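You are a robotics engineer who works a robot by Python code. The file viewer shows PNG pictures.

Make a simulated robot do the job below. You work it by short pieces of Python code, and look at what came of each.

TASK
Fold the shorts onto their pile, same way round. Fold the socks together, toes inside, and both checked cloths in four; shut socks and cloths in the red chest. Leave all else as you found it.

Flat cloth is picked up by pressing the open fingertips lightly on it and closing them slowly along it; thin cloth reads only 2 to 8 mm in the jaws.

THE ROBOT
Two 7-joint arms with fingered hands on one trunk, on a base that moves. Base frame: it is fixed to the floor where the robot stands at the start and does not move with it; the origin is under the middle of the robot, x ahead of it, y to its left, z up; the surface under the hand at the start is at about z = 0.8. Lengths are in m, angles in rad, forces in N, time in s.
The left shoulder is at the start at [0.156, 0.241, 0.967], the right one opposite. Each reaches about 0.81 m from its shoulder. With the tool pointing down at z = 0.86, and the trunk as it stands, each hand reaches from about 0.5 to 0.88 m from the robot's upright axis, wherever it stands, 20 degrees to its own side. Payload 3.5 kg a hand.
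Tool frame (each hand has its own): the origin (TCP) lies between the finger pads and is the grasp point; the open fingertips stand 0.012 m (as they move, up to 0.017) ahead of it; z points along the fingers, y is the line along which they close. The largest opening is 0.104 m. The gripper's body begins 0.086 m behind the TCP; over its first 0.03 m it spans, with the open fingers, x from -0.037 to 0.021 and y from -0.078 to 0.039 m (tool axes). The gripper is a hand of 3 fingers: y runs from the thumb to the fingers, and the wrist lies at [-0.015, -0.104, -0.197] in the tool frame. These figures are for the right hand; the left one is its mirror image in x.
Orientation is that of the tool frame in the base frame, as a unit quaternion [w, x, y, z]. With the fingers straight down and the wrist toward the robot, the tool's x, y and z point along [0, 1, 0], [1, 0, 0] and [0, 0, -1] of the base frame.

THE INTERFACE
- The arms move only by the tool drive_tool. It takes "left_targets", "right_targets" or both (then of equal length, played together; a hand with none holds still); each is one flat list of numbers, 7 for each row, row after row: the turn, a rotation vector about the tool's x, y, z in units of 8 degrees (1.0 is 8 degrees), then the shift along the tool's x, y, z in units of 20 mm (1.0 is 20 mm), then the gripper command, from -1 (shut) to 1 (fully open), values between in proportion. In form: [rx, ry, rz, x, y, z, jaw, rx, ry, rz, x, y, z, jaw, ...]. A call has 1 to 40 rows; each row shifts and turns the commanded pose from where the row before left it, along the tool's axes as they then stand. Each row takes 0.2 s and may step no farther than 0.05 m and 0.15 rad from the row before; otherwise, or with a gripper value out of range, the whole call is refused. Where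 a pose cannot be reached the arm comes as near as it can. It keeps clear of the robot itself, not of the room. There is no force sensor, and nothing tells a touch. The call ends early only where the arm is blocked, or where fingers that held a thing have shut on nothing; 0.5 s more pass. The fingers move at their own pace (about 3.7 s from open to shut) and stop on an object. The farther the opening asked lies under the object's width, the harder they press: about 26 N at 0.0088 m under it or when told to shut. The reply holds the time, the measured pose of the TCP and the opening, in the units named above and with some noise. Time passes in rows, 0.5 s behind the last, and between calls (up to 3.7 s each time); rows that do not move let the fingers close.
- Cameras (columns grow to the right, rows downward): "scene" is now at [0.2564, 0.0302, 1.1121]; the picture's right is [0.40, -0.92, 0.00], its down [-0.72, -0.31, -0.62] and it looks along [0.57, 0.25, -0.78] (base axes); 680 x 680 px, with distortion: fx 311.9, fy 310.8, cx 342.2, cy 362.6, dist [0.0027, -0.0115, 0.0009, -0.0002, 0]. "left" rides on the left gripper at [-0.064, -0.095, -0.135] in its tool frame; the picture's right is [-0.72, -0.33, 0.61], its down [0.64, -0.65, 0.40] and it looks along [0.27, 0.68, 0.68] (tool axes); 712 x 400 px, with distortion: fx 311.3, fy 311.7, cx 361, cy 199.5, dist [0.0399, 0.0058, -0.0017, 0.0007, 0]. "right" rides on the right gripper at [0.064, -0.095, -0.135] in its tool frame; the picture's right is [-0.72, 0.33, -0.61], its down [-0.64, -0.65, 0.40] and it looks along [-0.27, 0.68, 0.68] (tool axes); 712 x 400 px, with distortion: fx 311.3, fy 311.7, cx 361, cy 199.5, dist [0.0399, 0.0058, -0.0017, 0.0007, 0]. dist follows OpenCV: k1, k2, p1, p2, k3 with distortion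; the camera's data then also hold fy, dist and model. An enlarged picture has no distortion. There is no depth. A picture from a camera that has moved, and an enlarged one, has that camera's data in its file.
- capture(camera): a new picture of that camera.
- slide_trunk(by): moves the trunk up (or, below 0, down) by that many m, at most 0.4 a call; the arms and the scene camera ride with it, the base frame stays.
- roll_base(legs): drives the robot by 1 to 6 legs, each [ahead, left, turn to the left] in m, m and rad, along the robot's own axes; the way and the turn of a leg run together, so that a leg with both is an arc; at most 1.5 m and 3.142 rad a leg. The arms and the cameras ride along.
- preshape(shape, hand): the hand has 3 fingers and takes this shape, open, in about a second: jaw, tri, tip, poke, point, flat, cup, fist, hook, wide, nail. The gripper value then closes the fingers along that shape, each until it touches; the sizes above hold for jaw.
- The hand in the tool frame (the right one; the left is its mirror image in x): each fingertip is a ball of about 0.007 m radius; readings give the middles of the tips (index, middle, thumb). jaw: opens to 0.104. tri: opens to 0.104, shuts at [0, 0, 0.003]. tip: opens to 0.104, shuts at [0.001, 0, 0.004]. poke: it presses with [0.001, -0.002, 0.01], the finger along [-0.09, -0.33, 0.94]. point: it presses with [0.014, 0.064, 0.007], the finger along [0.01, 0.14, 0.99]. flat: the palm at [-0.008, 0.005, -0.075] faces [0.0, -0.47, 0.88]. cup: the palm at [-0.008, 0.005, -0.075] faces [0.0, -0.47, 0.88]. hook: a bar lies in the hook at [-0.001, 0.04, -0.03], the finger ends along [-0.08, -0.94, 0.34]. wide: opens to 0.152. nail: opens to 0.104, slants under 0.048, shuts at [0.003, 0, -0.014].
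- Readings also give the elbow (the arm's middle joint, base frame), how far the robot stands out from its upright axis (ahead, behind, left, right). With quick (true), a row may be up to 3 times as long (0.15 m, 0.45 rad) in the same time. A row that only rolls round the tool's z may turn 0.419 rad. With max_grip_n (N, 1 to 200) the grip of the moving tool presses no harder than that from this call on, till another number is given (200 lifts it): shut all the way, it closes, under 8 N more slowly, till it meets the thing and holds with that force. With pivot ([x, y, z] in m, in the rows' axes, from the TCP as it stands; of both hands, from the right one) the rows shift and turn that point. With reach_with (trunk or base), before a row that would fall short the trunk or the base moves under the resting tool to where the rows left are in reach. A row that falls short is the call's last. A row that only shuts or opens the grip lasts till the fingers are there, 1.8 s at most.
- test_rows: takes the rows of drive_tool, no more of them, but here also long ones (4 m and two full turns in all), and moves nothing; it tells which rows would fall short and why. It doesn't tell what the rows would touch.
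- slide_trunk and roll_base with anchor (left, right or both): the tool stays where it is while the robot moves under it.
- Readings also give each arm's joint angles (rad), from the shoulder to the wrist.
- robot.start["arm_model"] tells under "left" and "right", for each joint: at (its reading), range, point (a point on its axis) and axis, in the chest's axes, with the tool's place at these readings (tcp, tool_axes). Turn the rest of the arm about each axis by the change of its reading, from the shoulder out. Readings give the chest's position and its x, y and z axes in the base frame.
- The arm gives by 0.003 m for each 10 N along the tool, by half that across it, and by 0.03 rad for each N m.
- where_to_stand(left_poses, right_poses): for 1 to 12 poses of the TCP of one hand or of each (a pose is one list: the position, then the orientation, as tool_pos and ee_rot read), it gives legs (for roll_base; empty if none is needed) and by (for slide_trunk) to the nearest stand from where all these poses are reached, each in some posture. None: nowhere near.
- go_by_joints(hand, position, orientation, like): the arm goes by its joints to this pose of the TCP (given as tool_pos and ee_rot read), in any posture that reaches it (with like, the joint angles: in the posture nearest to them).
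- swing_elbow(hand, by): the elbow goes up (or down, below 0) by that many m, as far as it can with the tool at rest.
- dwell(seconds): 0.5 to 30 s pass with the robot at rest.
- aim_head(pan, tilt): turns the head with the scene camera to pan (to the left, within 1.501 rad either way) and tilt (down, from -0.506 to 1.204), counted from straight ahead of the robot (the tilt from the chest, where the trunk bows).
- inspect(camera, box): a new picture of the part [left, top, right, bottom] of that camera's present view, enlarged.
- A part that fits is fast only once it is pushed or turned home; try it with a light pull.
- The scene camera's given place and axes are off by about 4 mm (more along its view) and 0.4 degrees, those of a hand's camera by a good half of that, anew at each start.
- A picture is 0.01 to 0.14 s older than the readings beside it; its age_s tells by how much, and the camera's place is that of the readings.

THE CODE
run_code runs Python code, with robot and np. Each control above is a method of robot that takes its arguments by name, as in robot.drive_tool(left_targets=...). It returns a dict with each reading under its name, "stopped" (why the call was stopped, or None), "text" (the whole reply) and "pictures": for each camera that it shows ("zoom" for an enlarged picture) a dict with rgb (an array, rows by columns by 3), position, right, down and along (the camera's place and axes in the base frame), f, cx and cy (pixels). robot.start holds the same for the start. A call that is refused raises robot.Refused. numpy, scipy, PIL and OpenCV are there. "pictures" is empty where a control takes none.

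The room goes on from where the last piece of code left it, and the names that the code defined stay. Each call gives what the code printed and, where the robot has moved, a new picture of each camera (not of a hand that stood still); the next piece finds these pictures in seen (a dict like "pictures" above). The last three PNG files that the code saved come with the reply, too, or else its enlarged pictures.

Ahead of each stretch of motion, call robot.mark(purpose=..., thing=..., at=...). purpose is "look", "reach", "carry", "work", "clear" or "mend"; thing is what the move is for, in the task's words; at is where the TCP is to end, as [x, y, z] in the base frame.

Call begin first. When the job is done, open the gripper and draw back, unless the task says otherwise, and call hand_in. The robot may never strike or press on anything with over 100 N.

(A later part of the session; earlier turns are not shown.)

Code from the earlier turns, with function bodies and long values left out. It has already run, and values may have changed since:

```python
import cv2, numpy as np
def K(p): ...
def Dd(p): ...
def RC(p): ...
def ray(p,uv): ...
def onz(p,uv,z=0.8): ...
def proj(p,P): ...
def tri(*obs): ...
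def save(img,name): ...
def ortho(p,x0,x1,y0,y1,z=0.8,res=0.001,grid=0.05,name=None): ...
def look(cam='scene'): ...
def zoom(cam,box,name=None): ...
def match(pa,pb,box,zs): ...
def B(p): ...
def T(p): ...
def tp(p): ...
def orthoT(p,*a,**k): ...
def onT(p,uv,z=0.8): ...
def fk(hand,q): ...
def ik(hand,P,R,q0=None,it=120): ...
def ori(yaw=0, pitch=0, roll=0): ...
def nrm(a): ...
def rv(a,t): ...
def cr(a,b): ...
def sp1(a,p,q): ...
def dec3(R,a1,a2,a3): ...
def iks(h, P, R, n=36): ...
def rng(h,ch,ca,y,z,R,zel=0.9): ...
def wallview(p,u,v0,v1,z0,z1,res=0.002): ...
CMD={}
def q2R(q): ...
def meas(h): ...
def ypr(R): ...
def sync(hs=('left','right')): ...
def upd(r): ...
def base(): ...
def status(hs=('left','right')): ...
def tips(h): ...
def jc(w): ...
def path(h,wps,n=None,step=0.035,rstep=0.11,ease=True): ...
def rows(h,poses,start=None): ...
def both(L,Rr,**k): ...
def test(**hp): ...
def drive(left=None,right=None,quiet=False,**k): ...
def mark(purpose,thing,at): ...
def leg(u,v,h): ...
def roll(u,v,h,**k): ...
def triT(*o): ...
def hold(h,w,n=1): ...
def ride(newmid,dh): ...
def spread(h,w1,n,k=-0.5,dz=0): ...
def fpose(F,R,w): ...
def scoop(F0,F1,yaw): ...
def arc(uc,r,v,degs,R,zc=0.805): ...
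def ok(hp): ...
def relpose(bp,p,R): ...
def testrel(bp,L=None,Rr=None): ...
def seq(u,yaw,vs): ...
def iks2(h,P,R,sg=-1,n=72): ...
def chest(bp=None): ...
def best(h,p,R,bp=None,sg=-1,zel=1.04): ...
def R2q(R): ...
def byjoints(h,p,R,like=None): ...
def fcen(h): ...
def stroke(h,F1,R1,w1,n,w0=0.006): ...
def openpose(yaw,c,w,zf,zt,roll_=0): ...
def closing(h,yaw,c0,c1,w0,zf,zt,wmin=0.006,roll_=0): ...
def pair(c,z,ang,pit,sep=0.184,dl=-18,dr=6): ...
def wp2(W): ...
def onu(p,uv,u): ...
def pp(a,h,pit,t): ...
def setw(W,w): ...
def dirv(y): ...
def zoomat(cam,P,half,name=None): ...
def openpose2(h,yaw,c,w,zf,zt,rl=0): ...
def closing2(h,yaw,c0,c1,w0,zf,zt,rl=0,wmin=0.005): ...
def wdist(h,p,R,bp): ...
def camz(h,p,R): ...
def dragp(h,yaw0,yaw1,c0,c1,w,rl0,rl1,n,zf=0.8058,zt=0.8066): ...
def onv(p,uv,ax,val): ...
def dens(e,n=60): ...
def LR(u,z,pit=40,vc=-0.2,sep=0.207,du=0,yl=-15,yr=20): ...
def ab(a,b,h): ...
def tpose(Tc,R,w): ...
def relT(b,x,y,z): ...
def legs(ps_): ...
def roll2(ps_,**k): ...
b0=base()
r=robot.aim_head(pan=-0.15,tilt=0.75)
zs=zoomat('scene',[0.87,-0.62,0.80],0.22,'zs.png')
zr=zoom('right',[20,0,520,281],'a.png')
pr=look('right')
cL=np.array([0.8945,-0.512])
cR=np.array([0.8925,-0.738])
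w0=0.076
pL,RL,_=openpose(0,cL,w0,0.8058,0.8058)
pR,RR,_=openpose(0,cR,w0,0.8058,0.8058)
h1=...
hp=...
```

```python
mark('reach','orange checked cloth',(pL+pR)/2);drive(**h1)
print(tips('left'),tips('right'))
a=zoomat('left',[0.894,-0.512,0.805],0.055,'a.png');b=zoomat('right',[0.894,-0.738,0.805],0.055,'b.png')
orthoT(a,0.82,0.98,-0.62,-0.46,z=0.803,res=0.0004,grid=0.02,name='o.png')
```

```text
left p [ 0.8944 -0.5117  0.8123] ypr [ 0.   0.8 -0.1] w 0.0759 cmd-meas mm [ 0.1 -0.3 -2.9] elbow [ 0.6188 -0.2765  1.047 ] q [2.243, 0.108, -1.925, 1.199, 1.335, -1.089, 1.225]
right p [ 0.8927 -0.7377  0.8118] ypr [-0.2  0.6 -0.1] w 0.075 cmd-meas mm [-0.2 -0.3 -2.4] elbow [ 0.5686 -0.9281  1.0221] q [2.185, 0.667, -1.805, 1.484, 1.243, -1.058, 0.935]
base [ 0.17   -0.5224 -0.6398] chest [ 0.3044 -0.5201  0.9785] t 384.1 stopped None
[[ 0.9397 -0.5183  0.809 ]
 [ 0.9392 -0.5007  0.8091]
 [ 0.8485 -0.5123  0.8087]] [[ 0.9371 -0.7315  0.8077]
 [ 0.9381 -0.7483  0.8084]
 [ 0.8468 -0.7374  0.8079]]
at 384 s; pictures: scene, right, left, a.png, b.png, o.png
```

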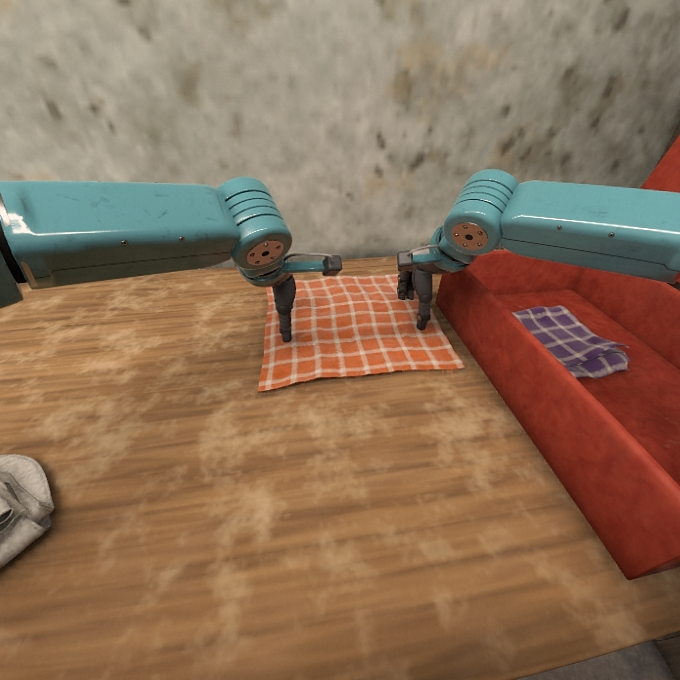

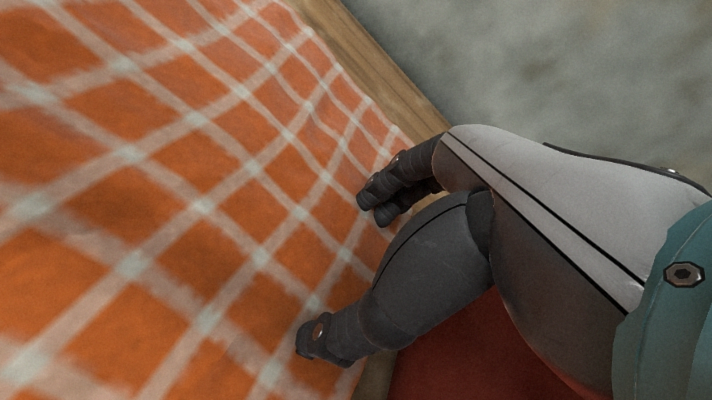

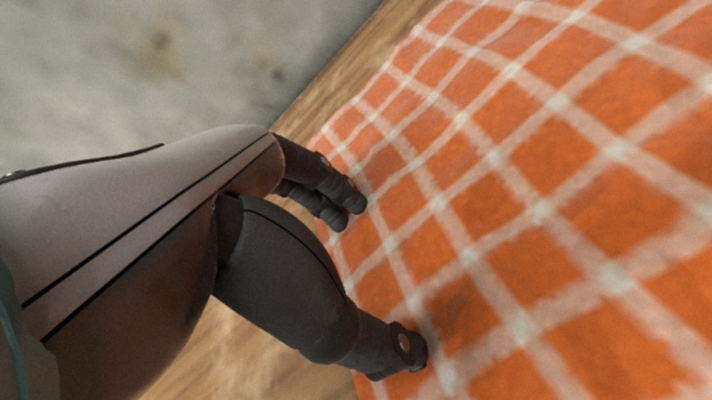

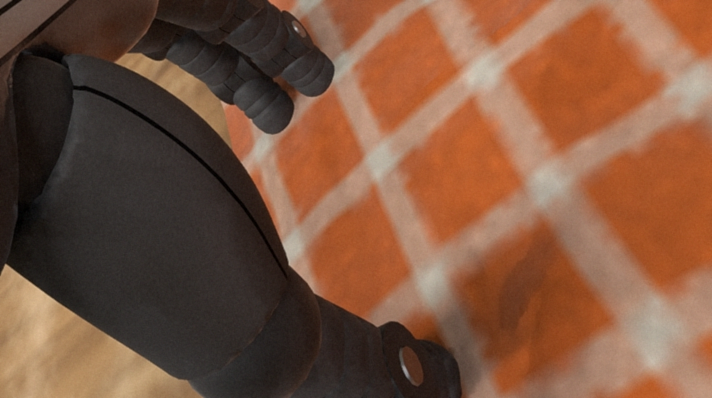

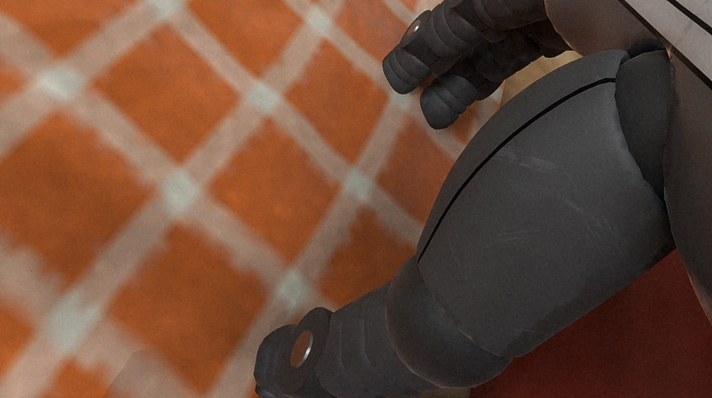

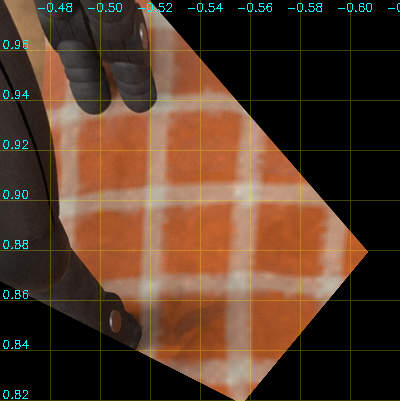

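```python
drive(left=closing('left',0,cL,cL,w0,0.8058,0.8058),right=closing('right',0,cR,cR,w0,0.8058,0.8058))
zs=zoomat('scene',[0.88,-0.62,0.80],0.2,'zs.png')
a=look('left');b=look('right')
orthoT(zs,0.70,1.08,-0.82,-0.42,z=0.803,res=0.0006,grid=0.05,name='o.png')
```

```text
left p [ 0.8936 -0.5105  0.8116] ypr [ 0.1  3.2 -0.1] w 0.0069 cmd-meas mm [ 0.9 -1.5 -2.2] elbow [ 0.6189 -0.2714  1.049 ] q [2.251, 0.126, -1.941, 1.255, 1.276, -1.075, 1.293]
right p [ 0.8921 -0.7367  0.8143] ypr [ 0.   3.4 -0. ] w 0.0 cmd-meas mm [ 0.4 -1.3 -4.9] elbow [ 0.5654 -0.9335  1.021 ] q [2.185, 0.691, -1.808, 1.536, 1.178, -1.038, 0.99]
base [ 0.17   -0.5224 -0.5252] chest [ 0.304  -0.5199  0.9786] t 388.2 stopped None
at 389 s; pictures: scene, right, left, zs.png, o.png
```

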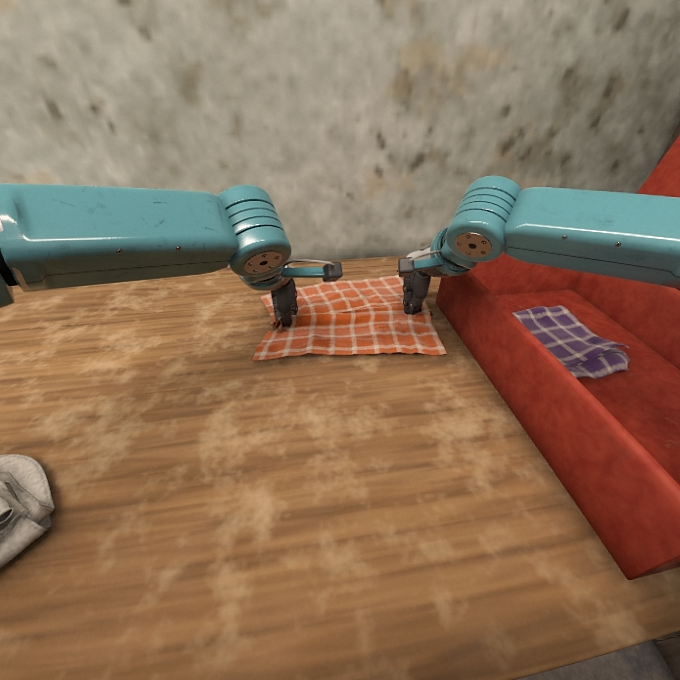

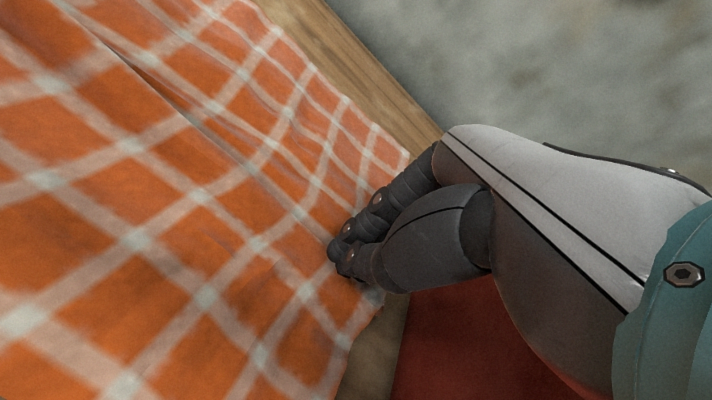

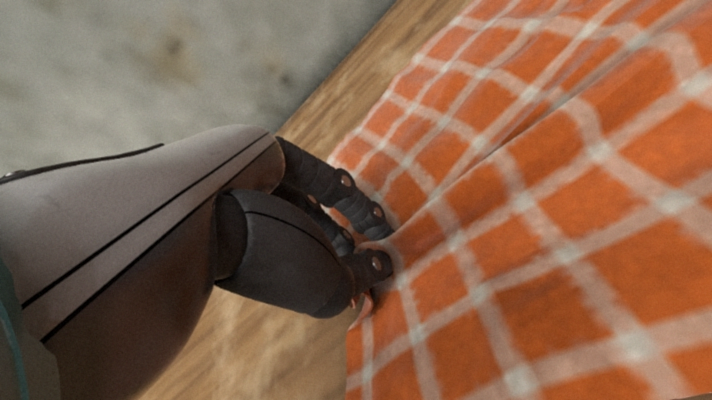

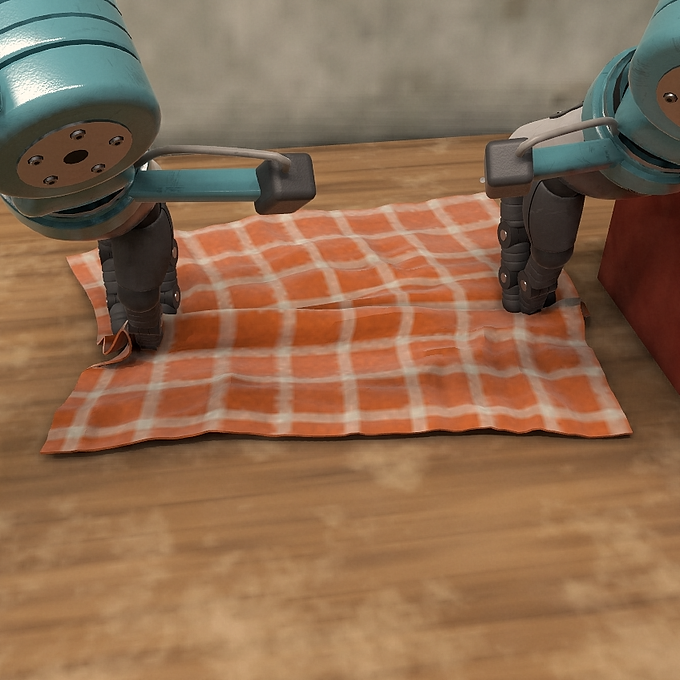

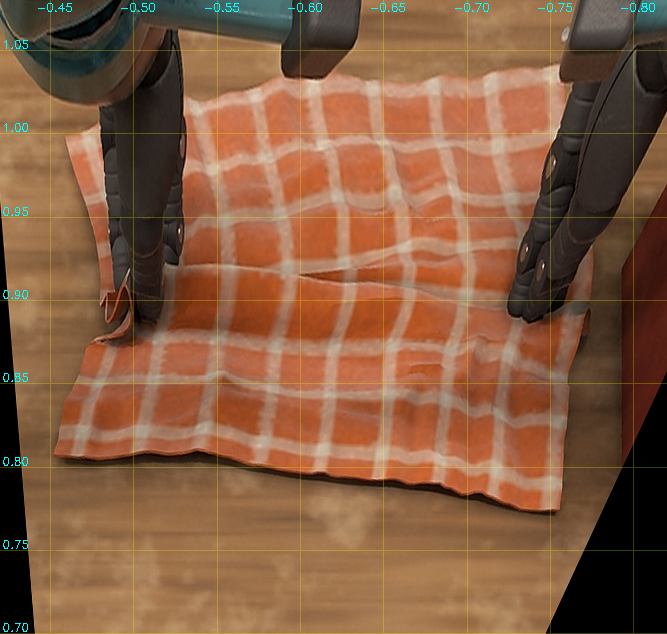

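```python
a=zoomat('scene',[0.885,-0.495,0.815],0.045,'a.png');b=zoomat('scene',[0.89,-0.735,0.81],0.06,'b.png');c=zoomat('right',[0.89,-0.725,0.81],0.04,'c.png')
print(tips('left'),tips('right'))
```

```text
[[ 0.9036 -0.5211  0.8092]
 [ 0.9017 -0.4997  0.8099]
 [ 0.8918 -0.5135  0.8115]] [[ 0.8958 -0.73    0.8106]
 [ 0.8933 -0.7477  0.8104]
 [ 0.8865 -0.7363  0.809 ]]
at 389 s; pictures: a.png, b.png, c.png
```

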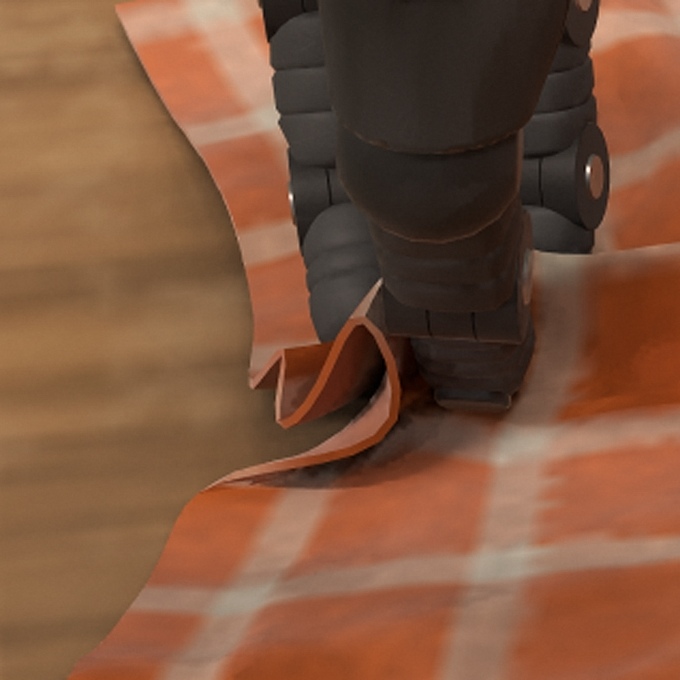

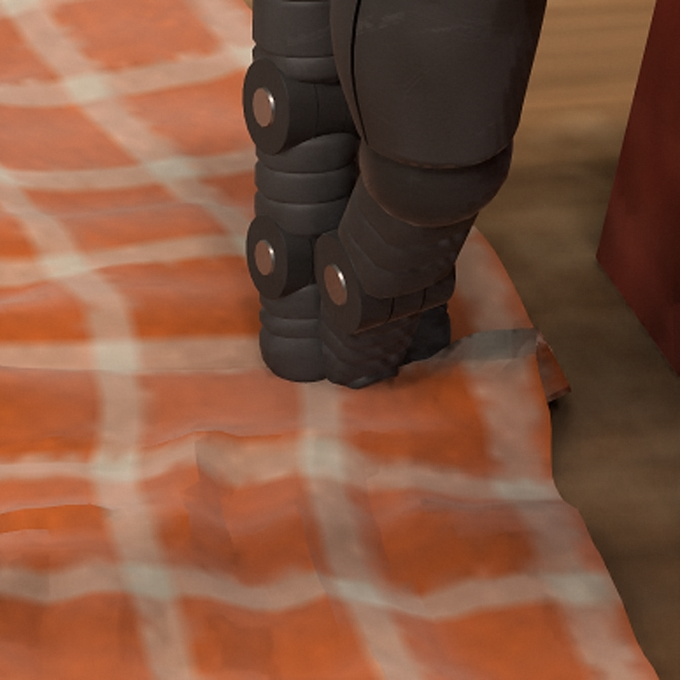

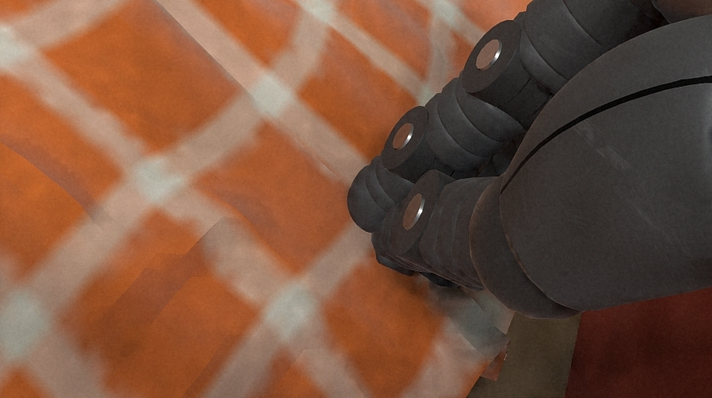

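```python
Rr=[];n=12
for i in range(1,n+1):
    w=0.006+0.062*i/n;tx=0.8865-0.0355*i/n;Rr.append(openpose(0,[tx+w/2+0.0075,-0.737],w,0.8058+min(0.011,0.0025*i),0.8062))
Rr+=[Rr[-1]]
p,R,_=CMD['left'];L=path('left',[(p+[0,0,0.02],ori(0,0,0),0)],n=len(Rr))
hp=dict(left=L,right=Rr);print(ok(hp));mark('mend','orange checked cloth',Rr[-1][0]);drive(**hp)
zs=zoomat('scene',[0.88,-0.62,0.80],0.2,'zs.png');c=zoomat('right',[0.89,-0.725,0.805],0.06,'c.png')
orthoT(look('right'),0.78,1.06,-0.80,-0.55,z=0.803,res=0.0005,grid=0.02,name='o.png');print(tips('right'))
```

```text
True
left p [ 0.895  -0.5126  0.8292] ypr [ 0.1 -0.1  0.2] w 0.0023 cmd-meas mm [-0.5  0.6  0.2] elbow [ 0.618  -0.2804  1.052 ] q [2.257, 0.098, -1.89, 1.157, 1.372, -1.131, 1.168]
right p [ 0.892  -0.7358  0.8185] ypr [0.  8.  0.3] w 0.0672 cmd-meas mm [ 0.5 -1.2 -3.4] elbow [ 0.5581 -0.9432  1.018 ] q [2.176, 0.731, -1.796, 1.623, 1.058, -1.021, 1.082]
base [ 0.17   -0.5224 -0.5252] chest [ 0.3048 -0.5201  0.9784] t 392.5 stopped None
[[ 0.9329 -0.7301  0.8205]
 [ 0.9328 -0.7475  0.8199]
 [ 0.8511 -0.7357  0.8106]]
at 393 s; pictures: scene, right, left, zs.png, c.png, o.png
```

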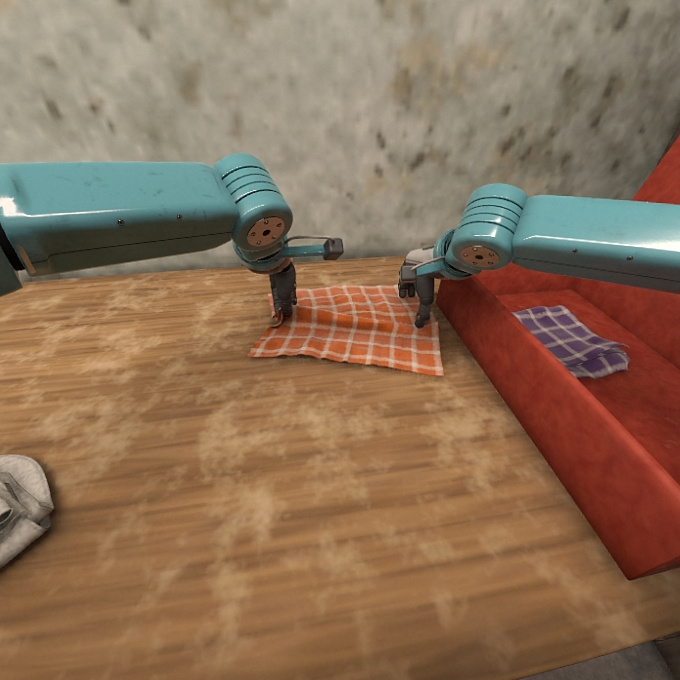

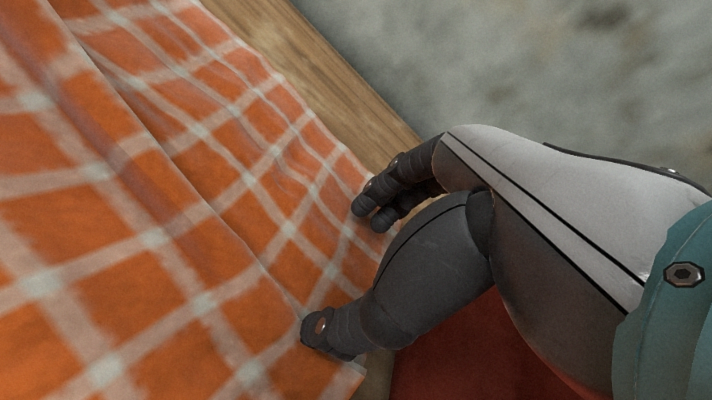

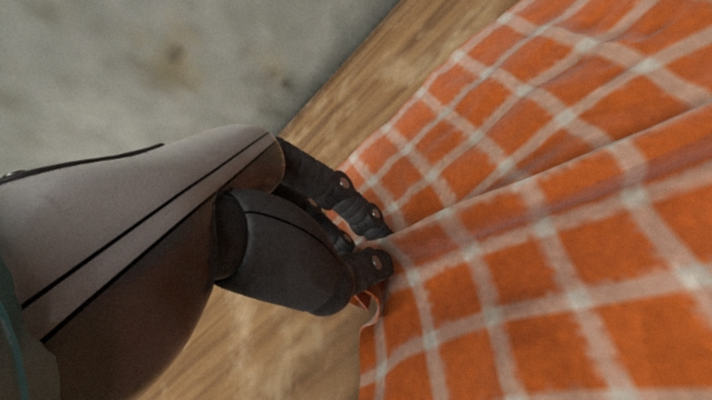

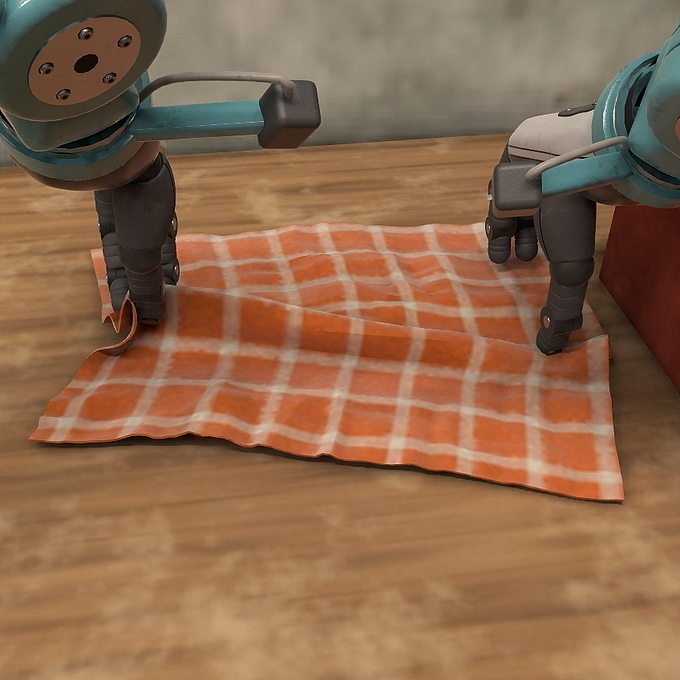

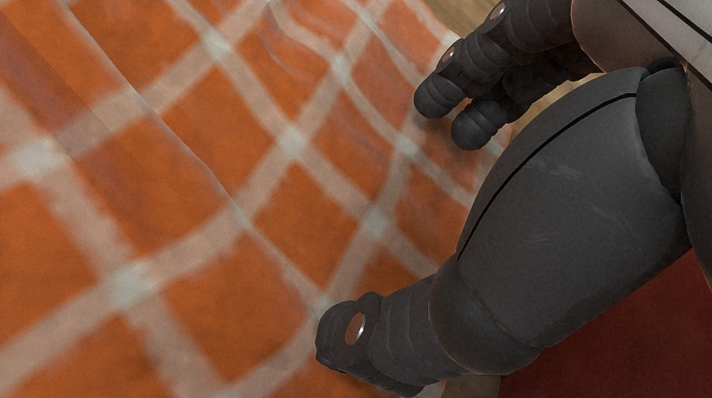

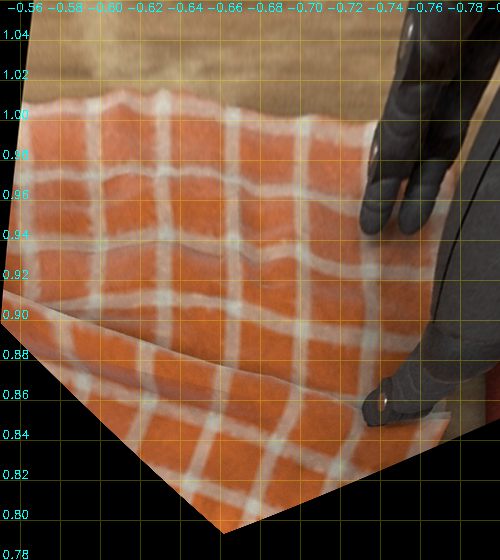

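```python
a0=openpose(0,[0.8615,-0.735],0.062,0.8058,0.8062)
Rr=path('right',[(CMD['right'][0]+[-0.004,0,0.009],ori(0,3,0),0.062,2),(a0[0]+[0,0,0.011],a0[1],0.062,2),(a0[0],a0[1],0.062,2)],ease=False)
p,R,_=openpose(0,cL,0.006,0.8062,0.8062);L=path('left',[(p,R,0)],n=len(Rr))
n=14
for i in range(1,n+1):
    s=i/n;L.append(openpose(0,cL,0.006+0.074*s,0.8060,0.8060));Rr.append(openpose(0,[0.8615+0.03*s,-0.735],0.062+0.042*s,0.8056,0.8062))
L+=[L[-1]];Rr+=[Rr[-1]]
CM0=dict(CMD);CMD['left']=L[-1];CMD['right']=Rr[-1]
h2=both([(L[-1][0]+[0,0,0.022],None,0.08,2)],[(Rr[-1][0]+[0,0,0.022],None,0.104,2)],ease=False);CMD.update(CM0)
hp=dict(left=L+h2['left'],right=Rr+h2['right']);print(len(hp['left']),ok(hp));drive(**hp)
zs=zoomat('scene',[0.88,-0.62,0.80],0.2,'zs.png')
orthoT(zs,0.70,1.08,-0.82,-0.42,z=0.803,res=0.0006,grid=0.05,name='o.png')
```

```text
23 True
left p [ 0.8953 -0.5126  0.8307] ypr [-0.3  0.6 -0.1] w 0.0794 cmd-meas mm [-0.8  0.6  0.9] elbow [ 0.6167 -0.277   1.055 ] q [2.274, 0.108, -1.906, 1.183, 1.372, -1.112, 1.185]
right p [ 0.8906 -0.735   0.8317] ypr [-0.2  0.2 -0.1] w 0.0966 cmd-meas mm [ 0.9 -0.  -0.2] elbow [ 0.5681 -0.9259  1.034 ] q [2.236, 0.658, -1.806, 1.48, 1.293, -1.094, 0.916]
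base [ 0.17   -0.5224 -0.5252] chest [ 0.3058 -0.5202  0.9774] t 397.6 stopped None
at 398 s; pictures: scene, right, left, zs.png, o.png
```

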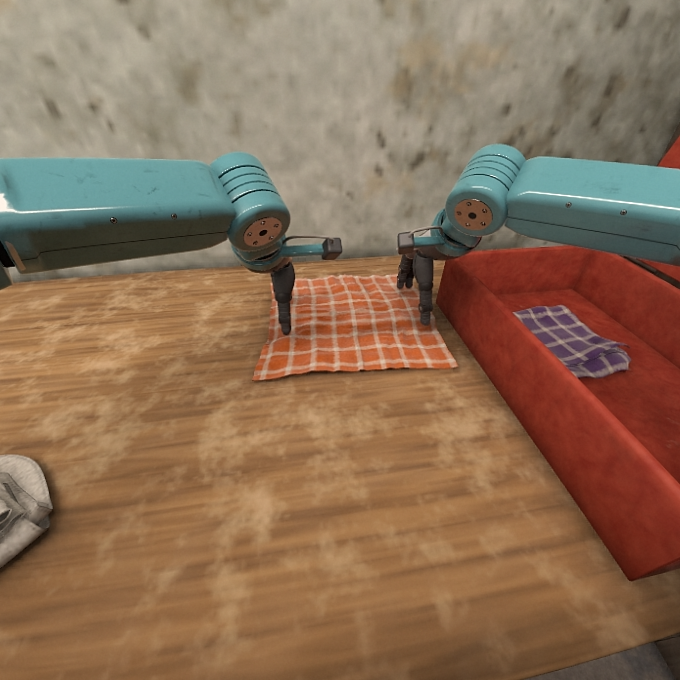

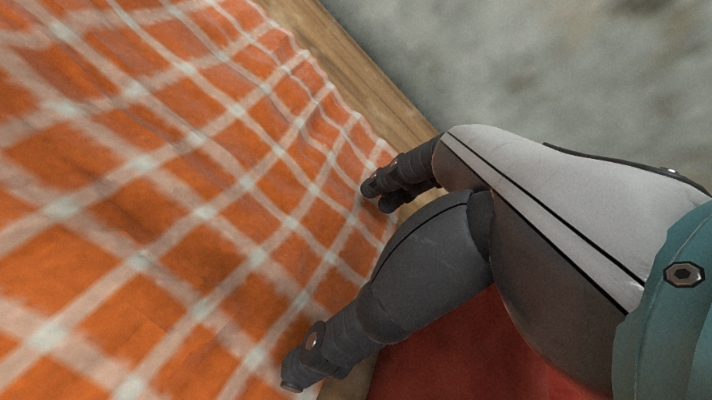

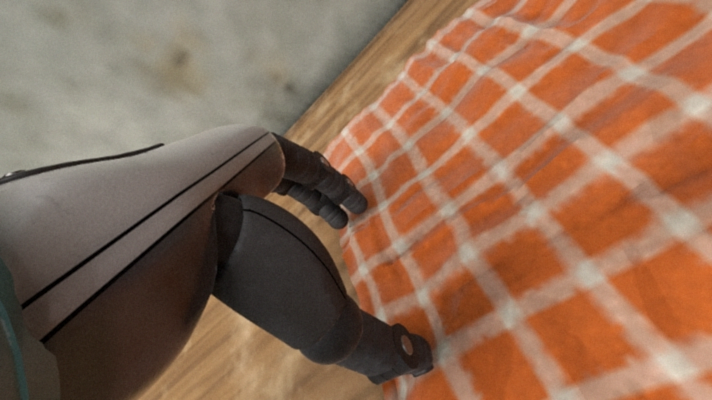

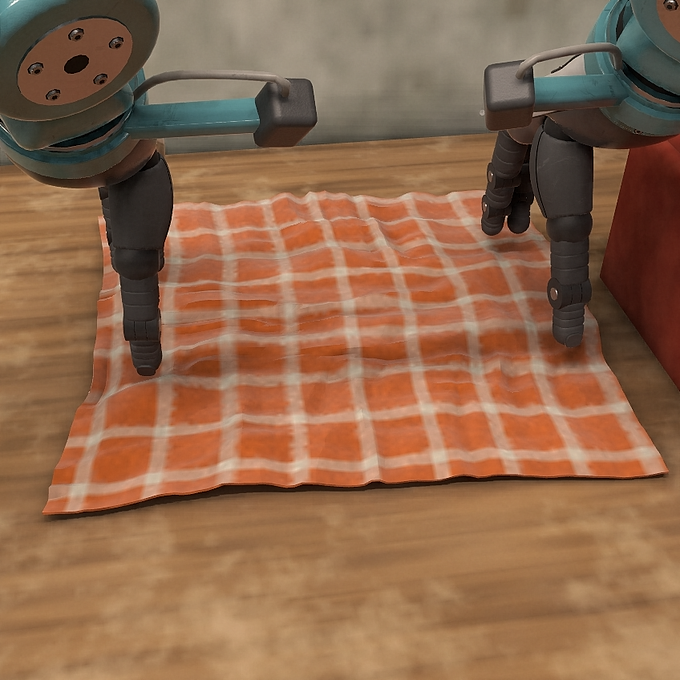

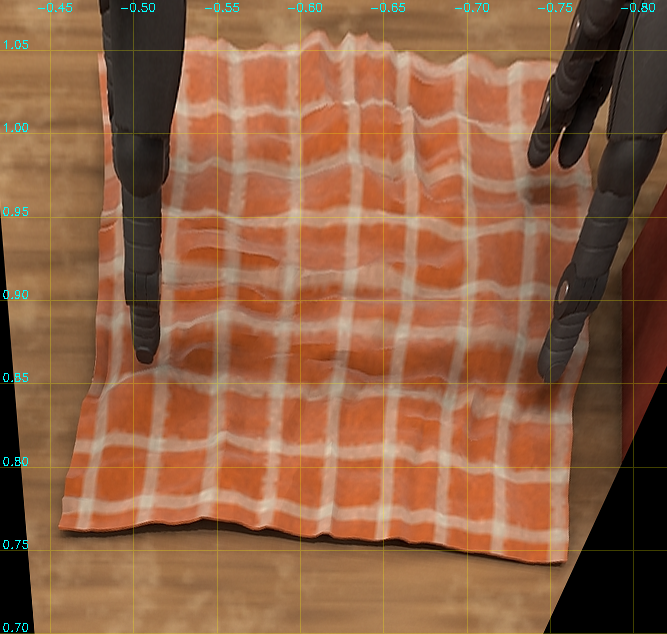

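```python
cL=np.array([0.907,-0.517]);cR=np.array([0.897,-0.728]);w0=0.05;yo=-2.5
zf,zt=0.8052,0.8058
pL,RL,_=openpose(yo,cL,w0,zf,zt);pR,RR,_=openpose(yo,cR,w0,zf,zt)
h1=both([(pL+[0,0,0.02],RL,w0,8),(pL,RL,w0,3)],[(pR+[0,0,0.02],RR,w0,8),(pR,RR,w0,3)],ease=False)
ws=np.arange(w0-0.0034,0.027,-0.0034)
hp=dict(left=h1['left']+[openpose(yo,cL,w,zf,zt) for w in ws],right=h1['right']+[openpose(yo,cR,w,zf,zt) for w in ws]);print(len(hp['left']),ok(hp))
mark('reach','orange checked cloth',(pL+pR)/2);drive(**hp)
zs=zoomat('scene',[0.88,-0.62,0.80],0.2,'zs.png');print(tips('left'),tips('right'))
```

```text
17 True
left p [ 0.9079 -0.5177  0.8127] ypr [-2.5  0.7 -0.1] w 0.0315 cmd-meas mm [-0.9  0.7 -3.6] elbow [ 0.622  -0.2854  1.038 ] q [2.213, 0.08, -1.897, 1.101, 1.354, -1.065, 1.114]
right p [ 0.8962 -0.7279  0.8122] ypr [-2.5  0.6 -0.1] w 0.0322 cmd-meas mm [ 0.8 -0.1 -3.1] elbow [ 0.5751 -0.9172  1.024 ] q [2.192, 0.625, -1.813, 1.463, 1.232, -1.086, 0.997]
base [ 0.17   -0.5224 -0.6398] chest [ 0.305  -0.5201  0.9776] t 406.7 stopped None
[[ 0.9322 -0.5247  0.8084]
 [ 0.9303 -0.5078  0.8088]
 [ 0.8844 -0.516   0.8095]] [[ 0.9191 -0.7228  0.8085]
 [ 0.9174 -0.74    0.8078]
 [ 0.8722 -0.7268  0.8091]]
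at 407 s; pictures: scene, right, left, zs.png
```

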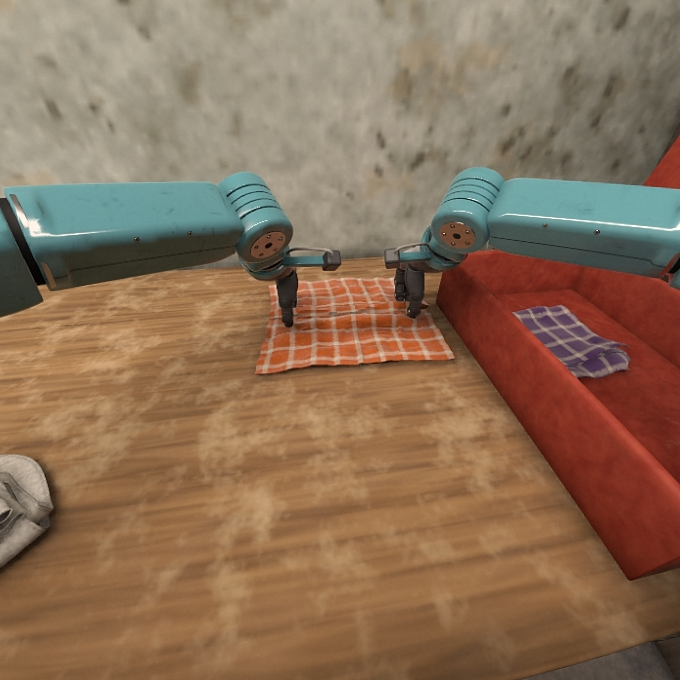

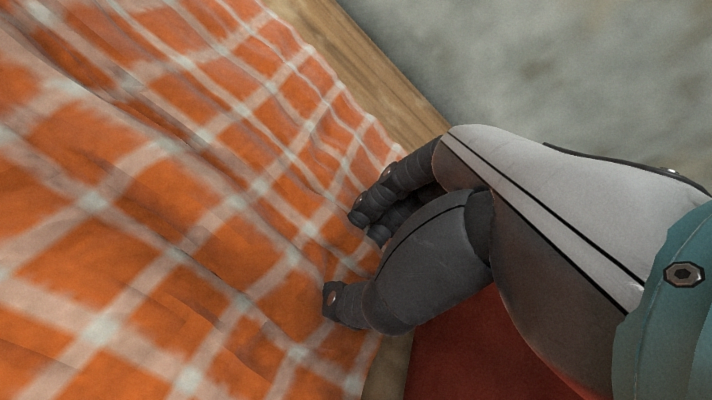

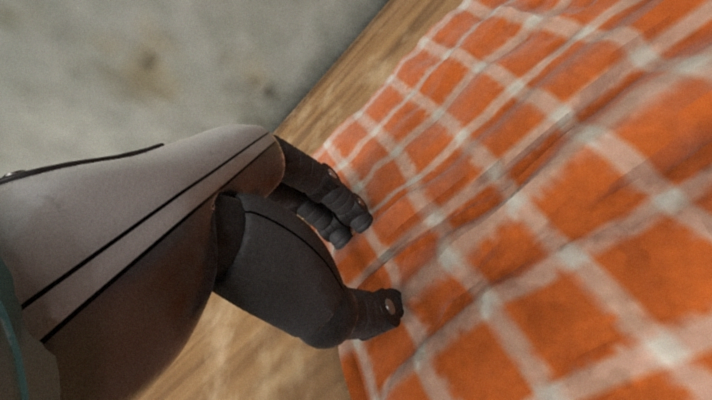

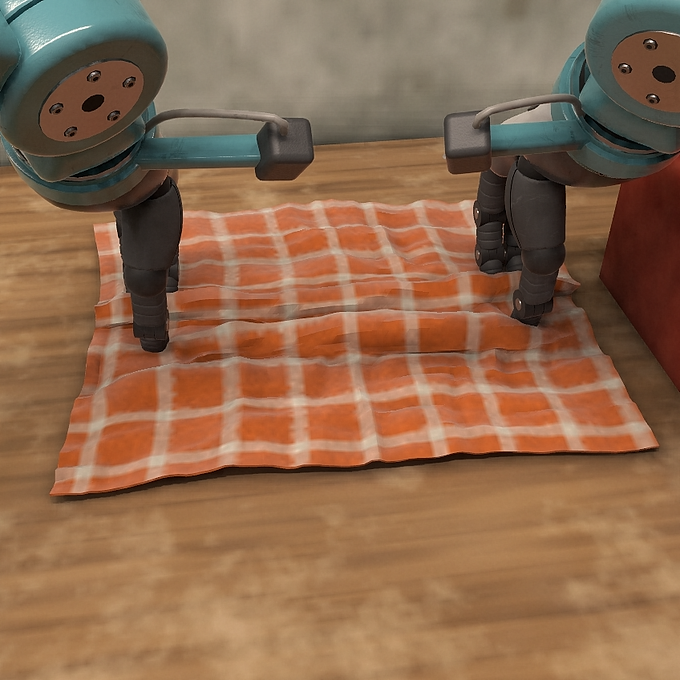

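```python
a=zoomat('left',[0.907,-0.52,0.808],0.035,'a.png');b=zoomat('right',[0.897,-0.725,0.808],0.035,'b.png');c=zoomat('scene',[0.9,-0.745,0.808],0.05,'c.png')
```

```text
at 407 s; pictures: a.png, b.png, c.png
```

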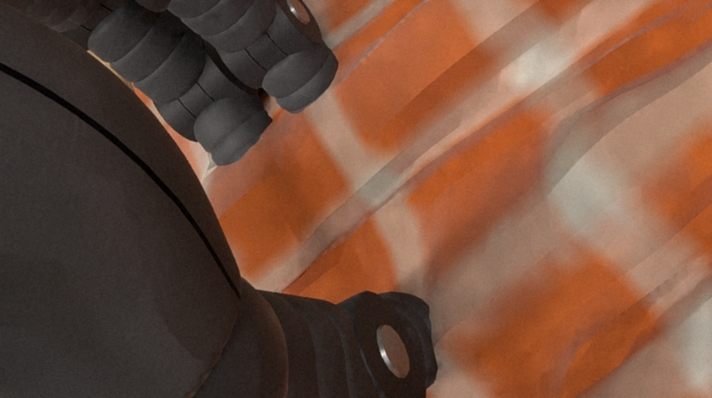

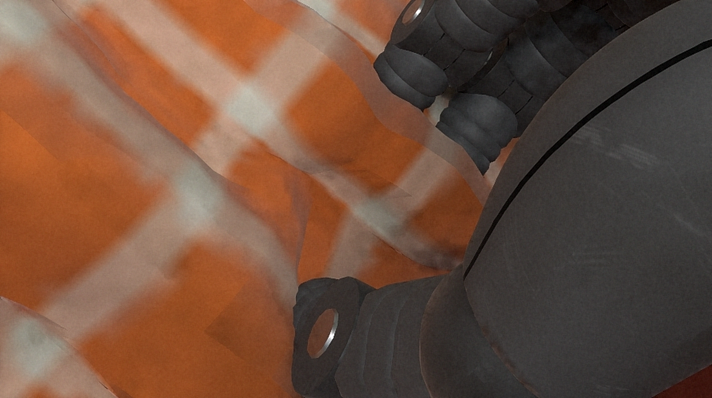

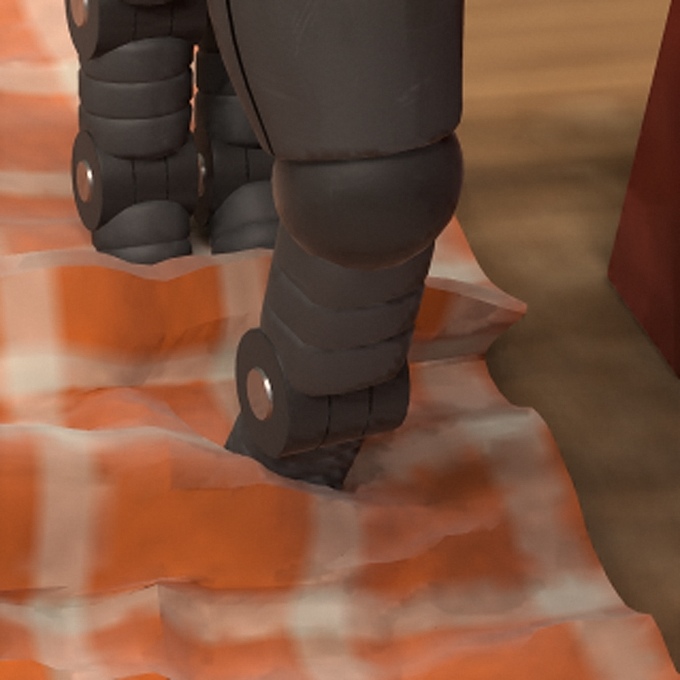

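```python
ws=list(np.arange(0.0255,0.007,-0.0036))
def cl(c):
    out=[openpose(yo,c,w,zf,zt) for w in ws];out=[(p,R,w if w>0.0125 else 0) for p,R,w in out]
    return out+[out[-1]]*3
drive(left=cl(cL),right=cl(cR))
a=zoomat('left',[0.907,-0.52,0.808],0.035,'a.png');b=zoomat('right',[0.897,-0.725,0.808],0.035,'b.png');zs=zoomat('scene',[0.88,-0.62,0.80],0.2,'zs.png');print(tips('left'),tips('right'))
```

```text
left p [ 0.9075 -0.5179  0.8118] ypr [-2.5  1.4 -0.3] w 0.0048 cmd-meas mm [-0.5  0.9 -2.7] elbow [ 0.6214 -0.2832  1.038 ] q [2.215, 0.087, -1.902, 1.121, 1.337, -1.056, 1.136]
right p [ 0.8963 -0.727   0.8136] ypr [-2.5  1.7  0.3] w 0.0074 cmd-meas mm [ 0.7 -1.  -4.5] elbow [ 0.5747 -0.9192  1.024 ] q [2.194, 0.634, -1.813, 1.484, 1.208, -1.077, 1.021]
base [ 0.17   -0.5224 -0.6398] chest [ 0.3048 -0.5201  0.9777] t 409.0 stopped None
[[ 0.9171 -0.5283  0.8097]
 [ 0.9118 -0.5062  0.8106]
 [ 0.906  -0.5198  0.8116]] [[ 0.9069 -0.7268  0.8104]
 [ 0.9019 -0.7383  0.8117]
 [ 0.893  -0.7268  0.8151]]
at 410 s; pictures: scene, right, left, a.png, b.png, zs.png
```

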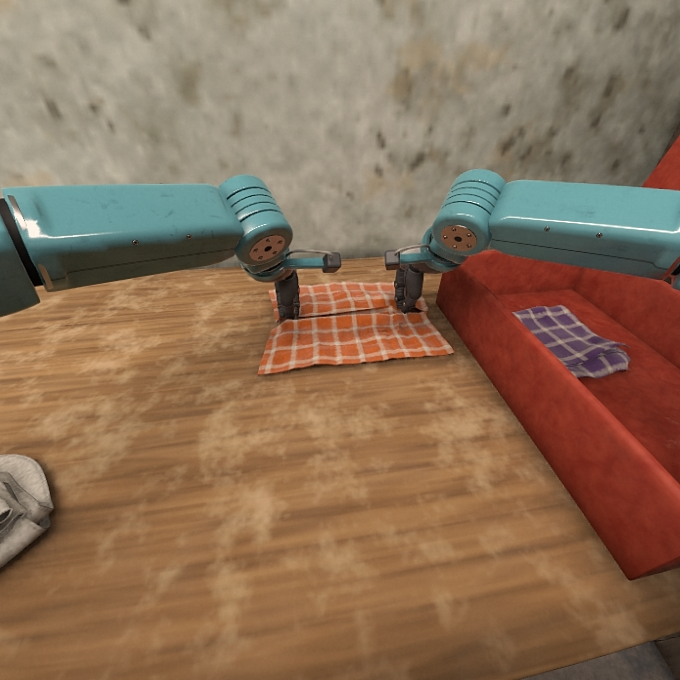

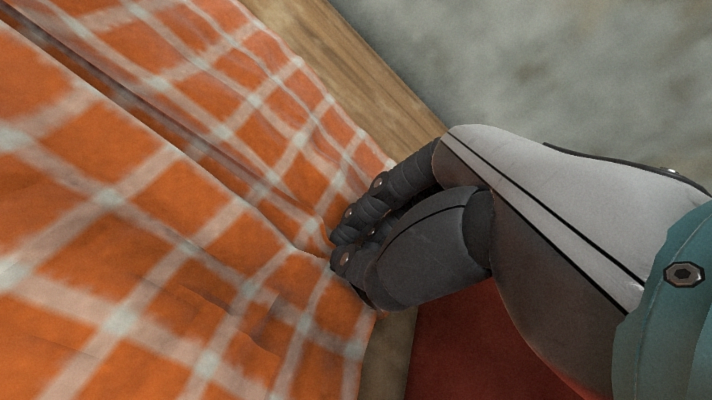

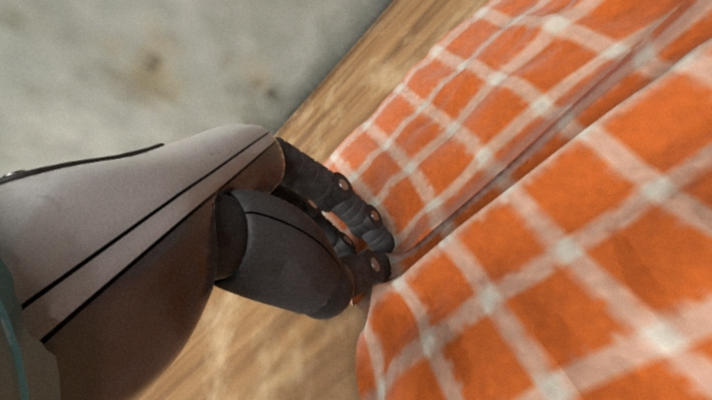

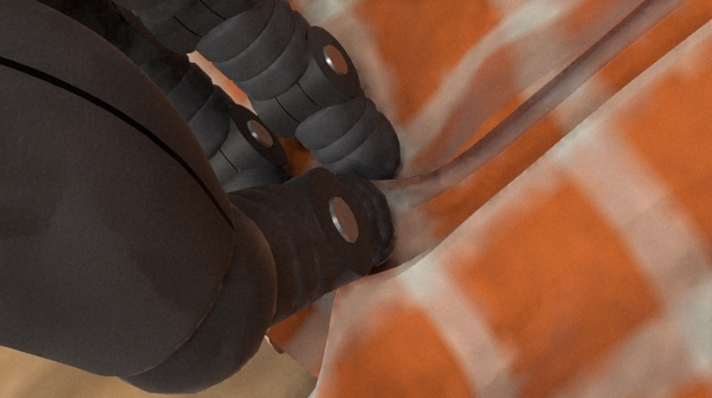

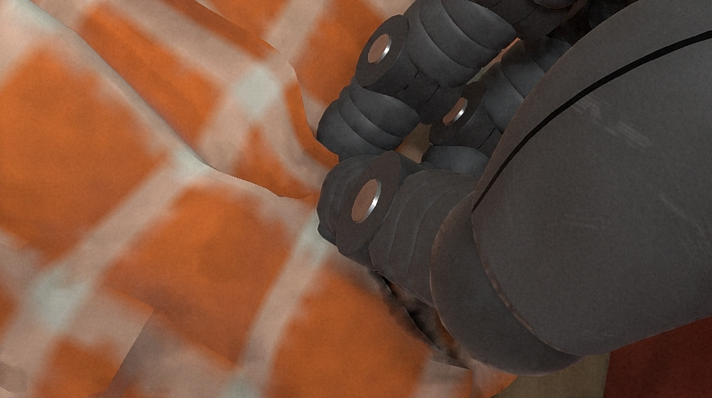

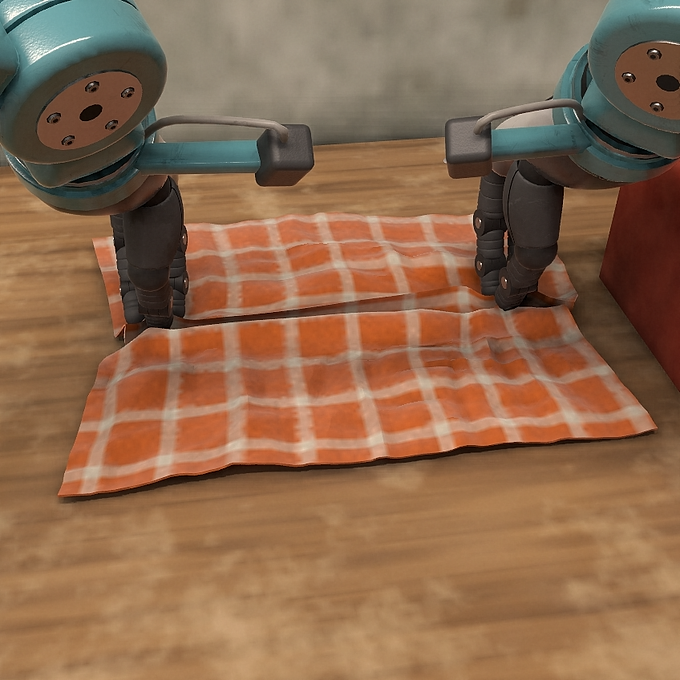

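```python
mark('work','orange checked cloth',[0.9,-0.62,0.845])
hp=both([(np.r_[cL,0.842],ori(yo,0,0),0,5)],[(np.r_[cR,0.842],ori(yo,0,0),0,5)],ease=False)
try: drive(**hp)
finally:
    a=zoomat('left',[0.907,-0.52,0.83],0.05,'a.png');b=zoomat('right',[0.897,-0.725,0.83],0.05,'b.png');zs=zoomat('scene',[0.88,-0.62,0.81],0.2,'zs.png')
```

```text
left p [ 0.9078 -0.5177  0.8415] ypr [-2.5 -0.2  0. ] w 0.0007 cmd-meas mm [-0.8  0.7  0.5] elbow [ 0.6192 -0.2889  1.049 ] q [2.246, 0.07, -1.848, 1.054, 1.403, -1.126, 1.042]
right p [ 0.8969 -0.729   0.842 ] ypr [-2.6  0.   0.2] w 0.0035 cmd-meas mm [0.1 1.  0. ] elbow [ 0.5744 -0.916   1.035 ] q [2.229, 0.62, -1.772, 1.431, 1.29, -1.141, 0.939]
base [ 0.17   -0.5224 -0.5252] chest [ 0.3056 -0.5203  0.9775] t 412.0 stopped None
at 413 s; pictures: scene, right, left, a.png, b.png, zs.png
```

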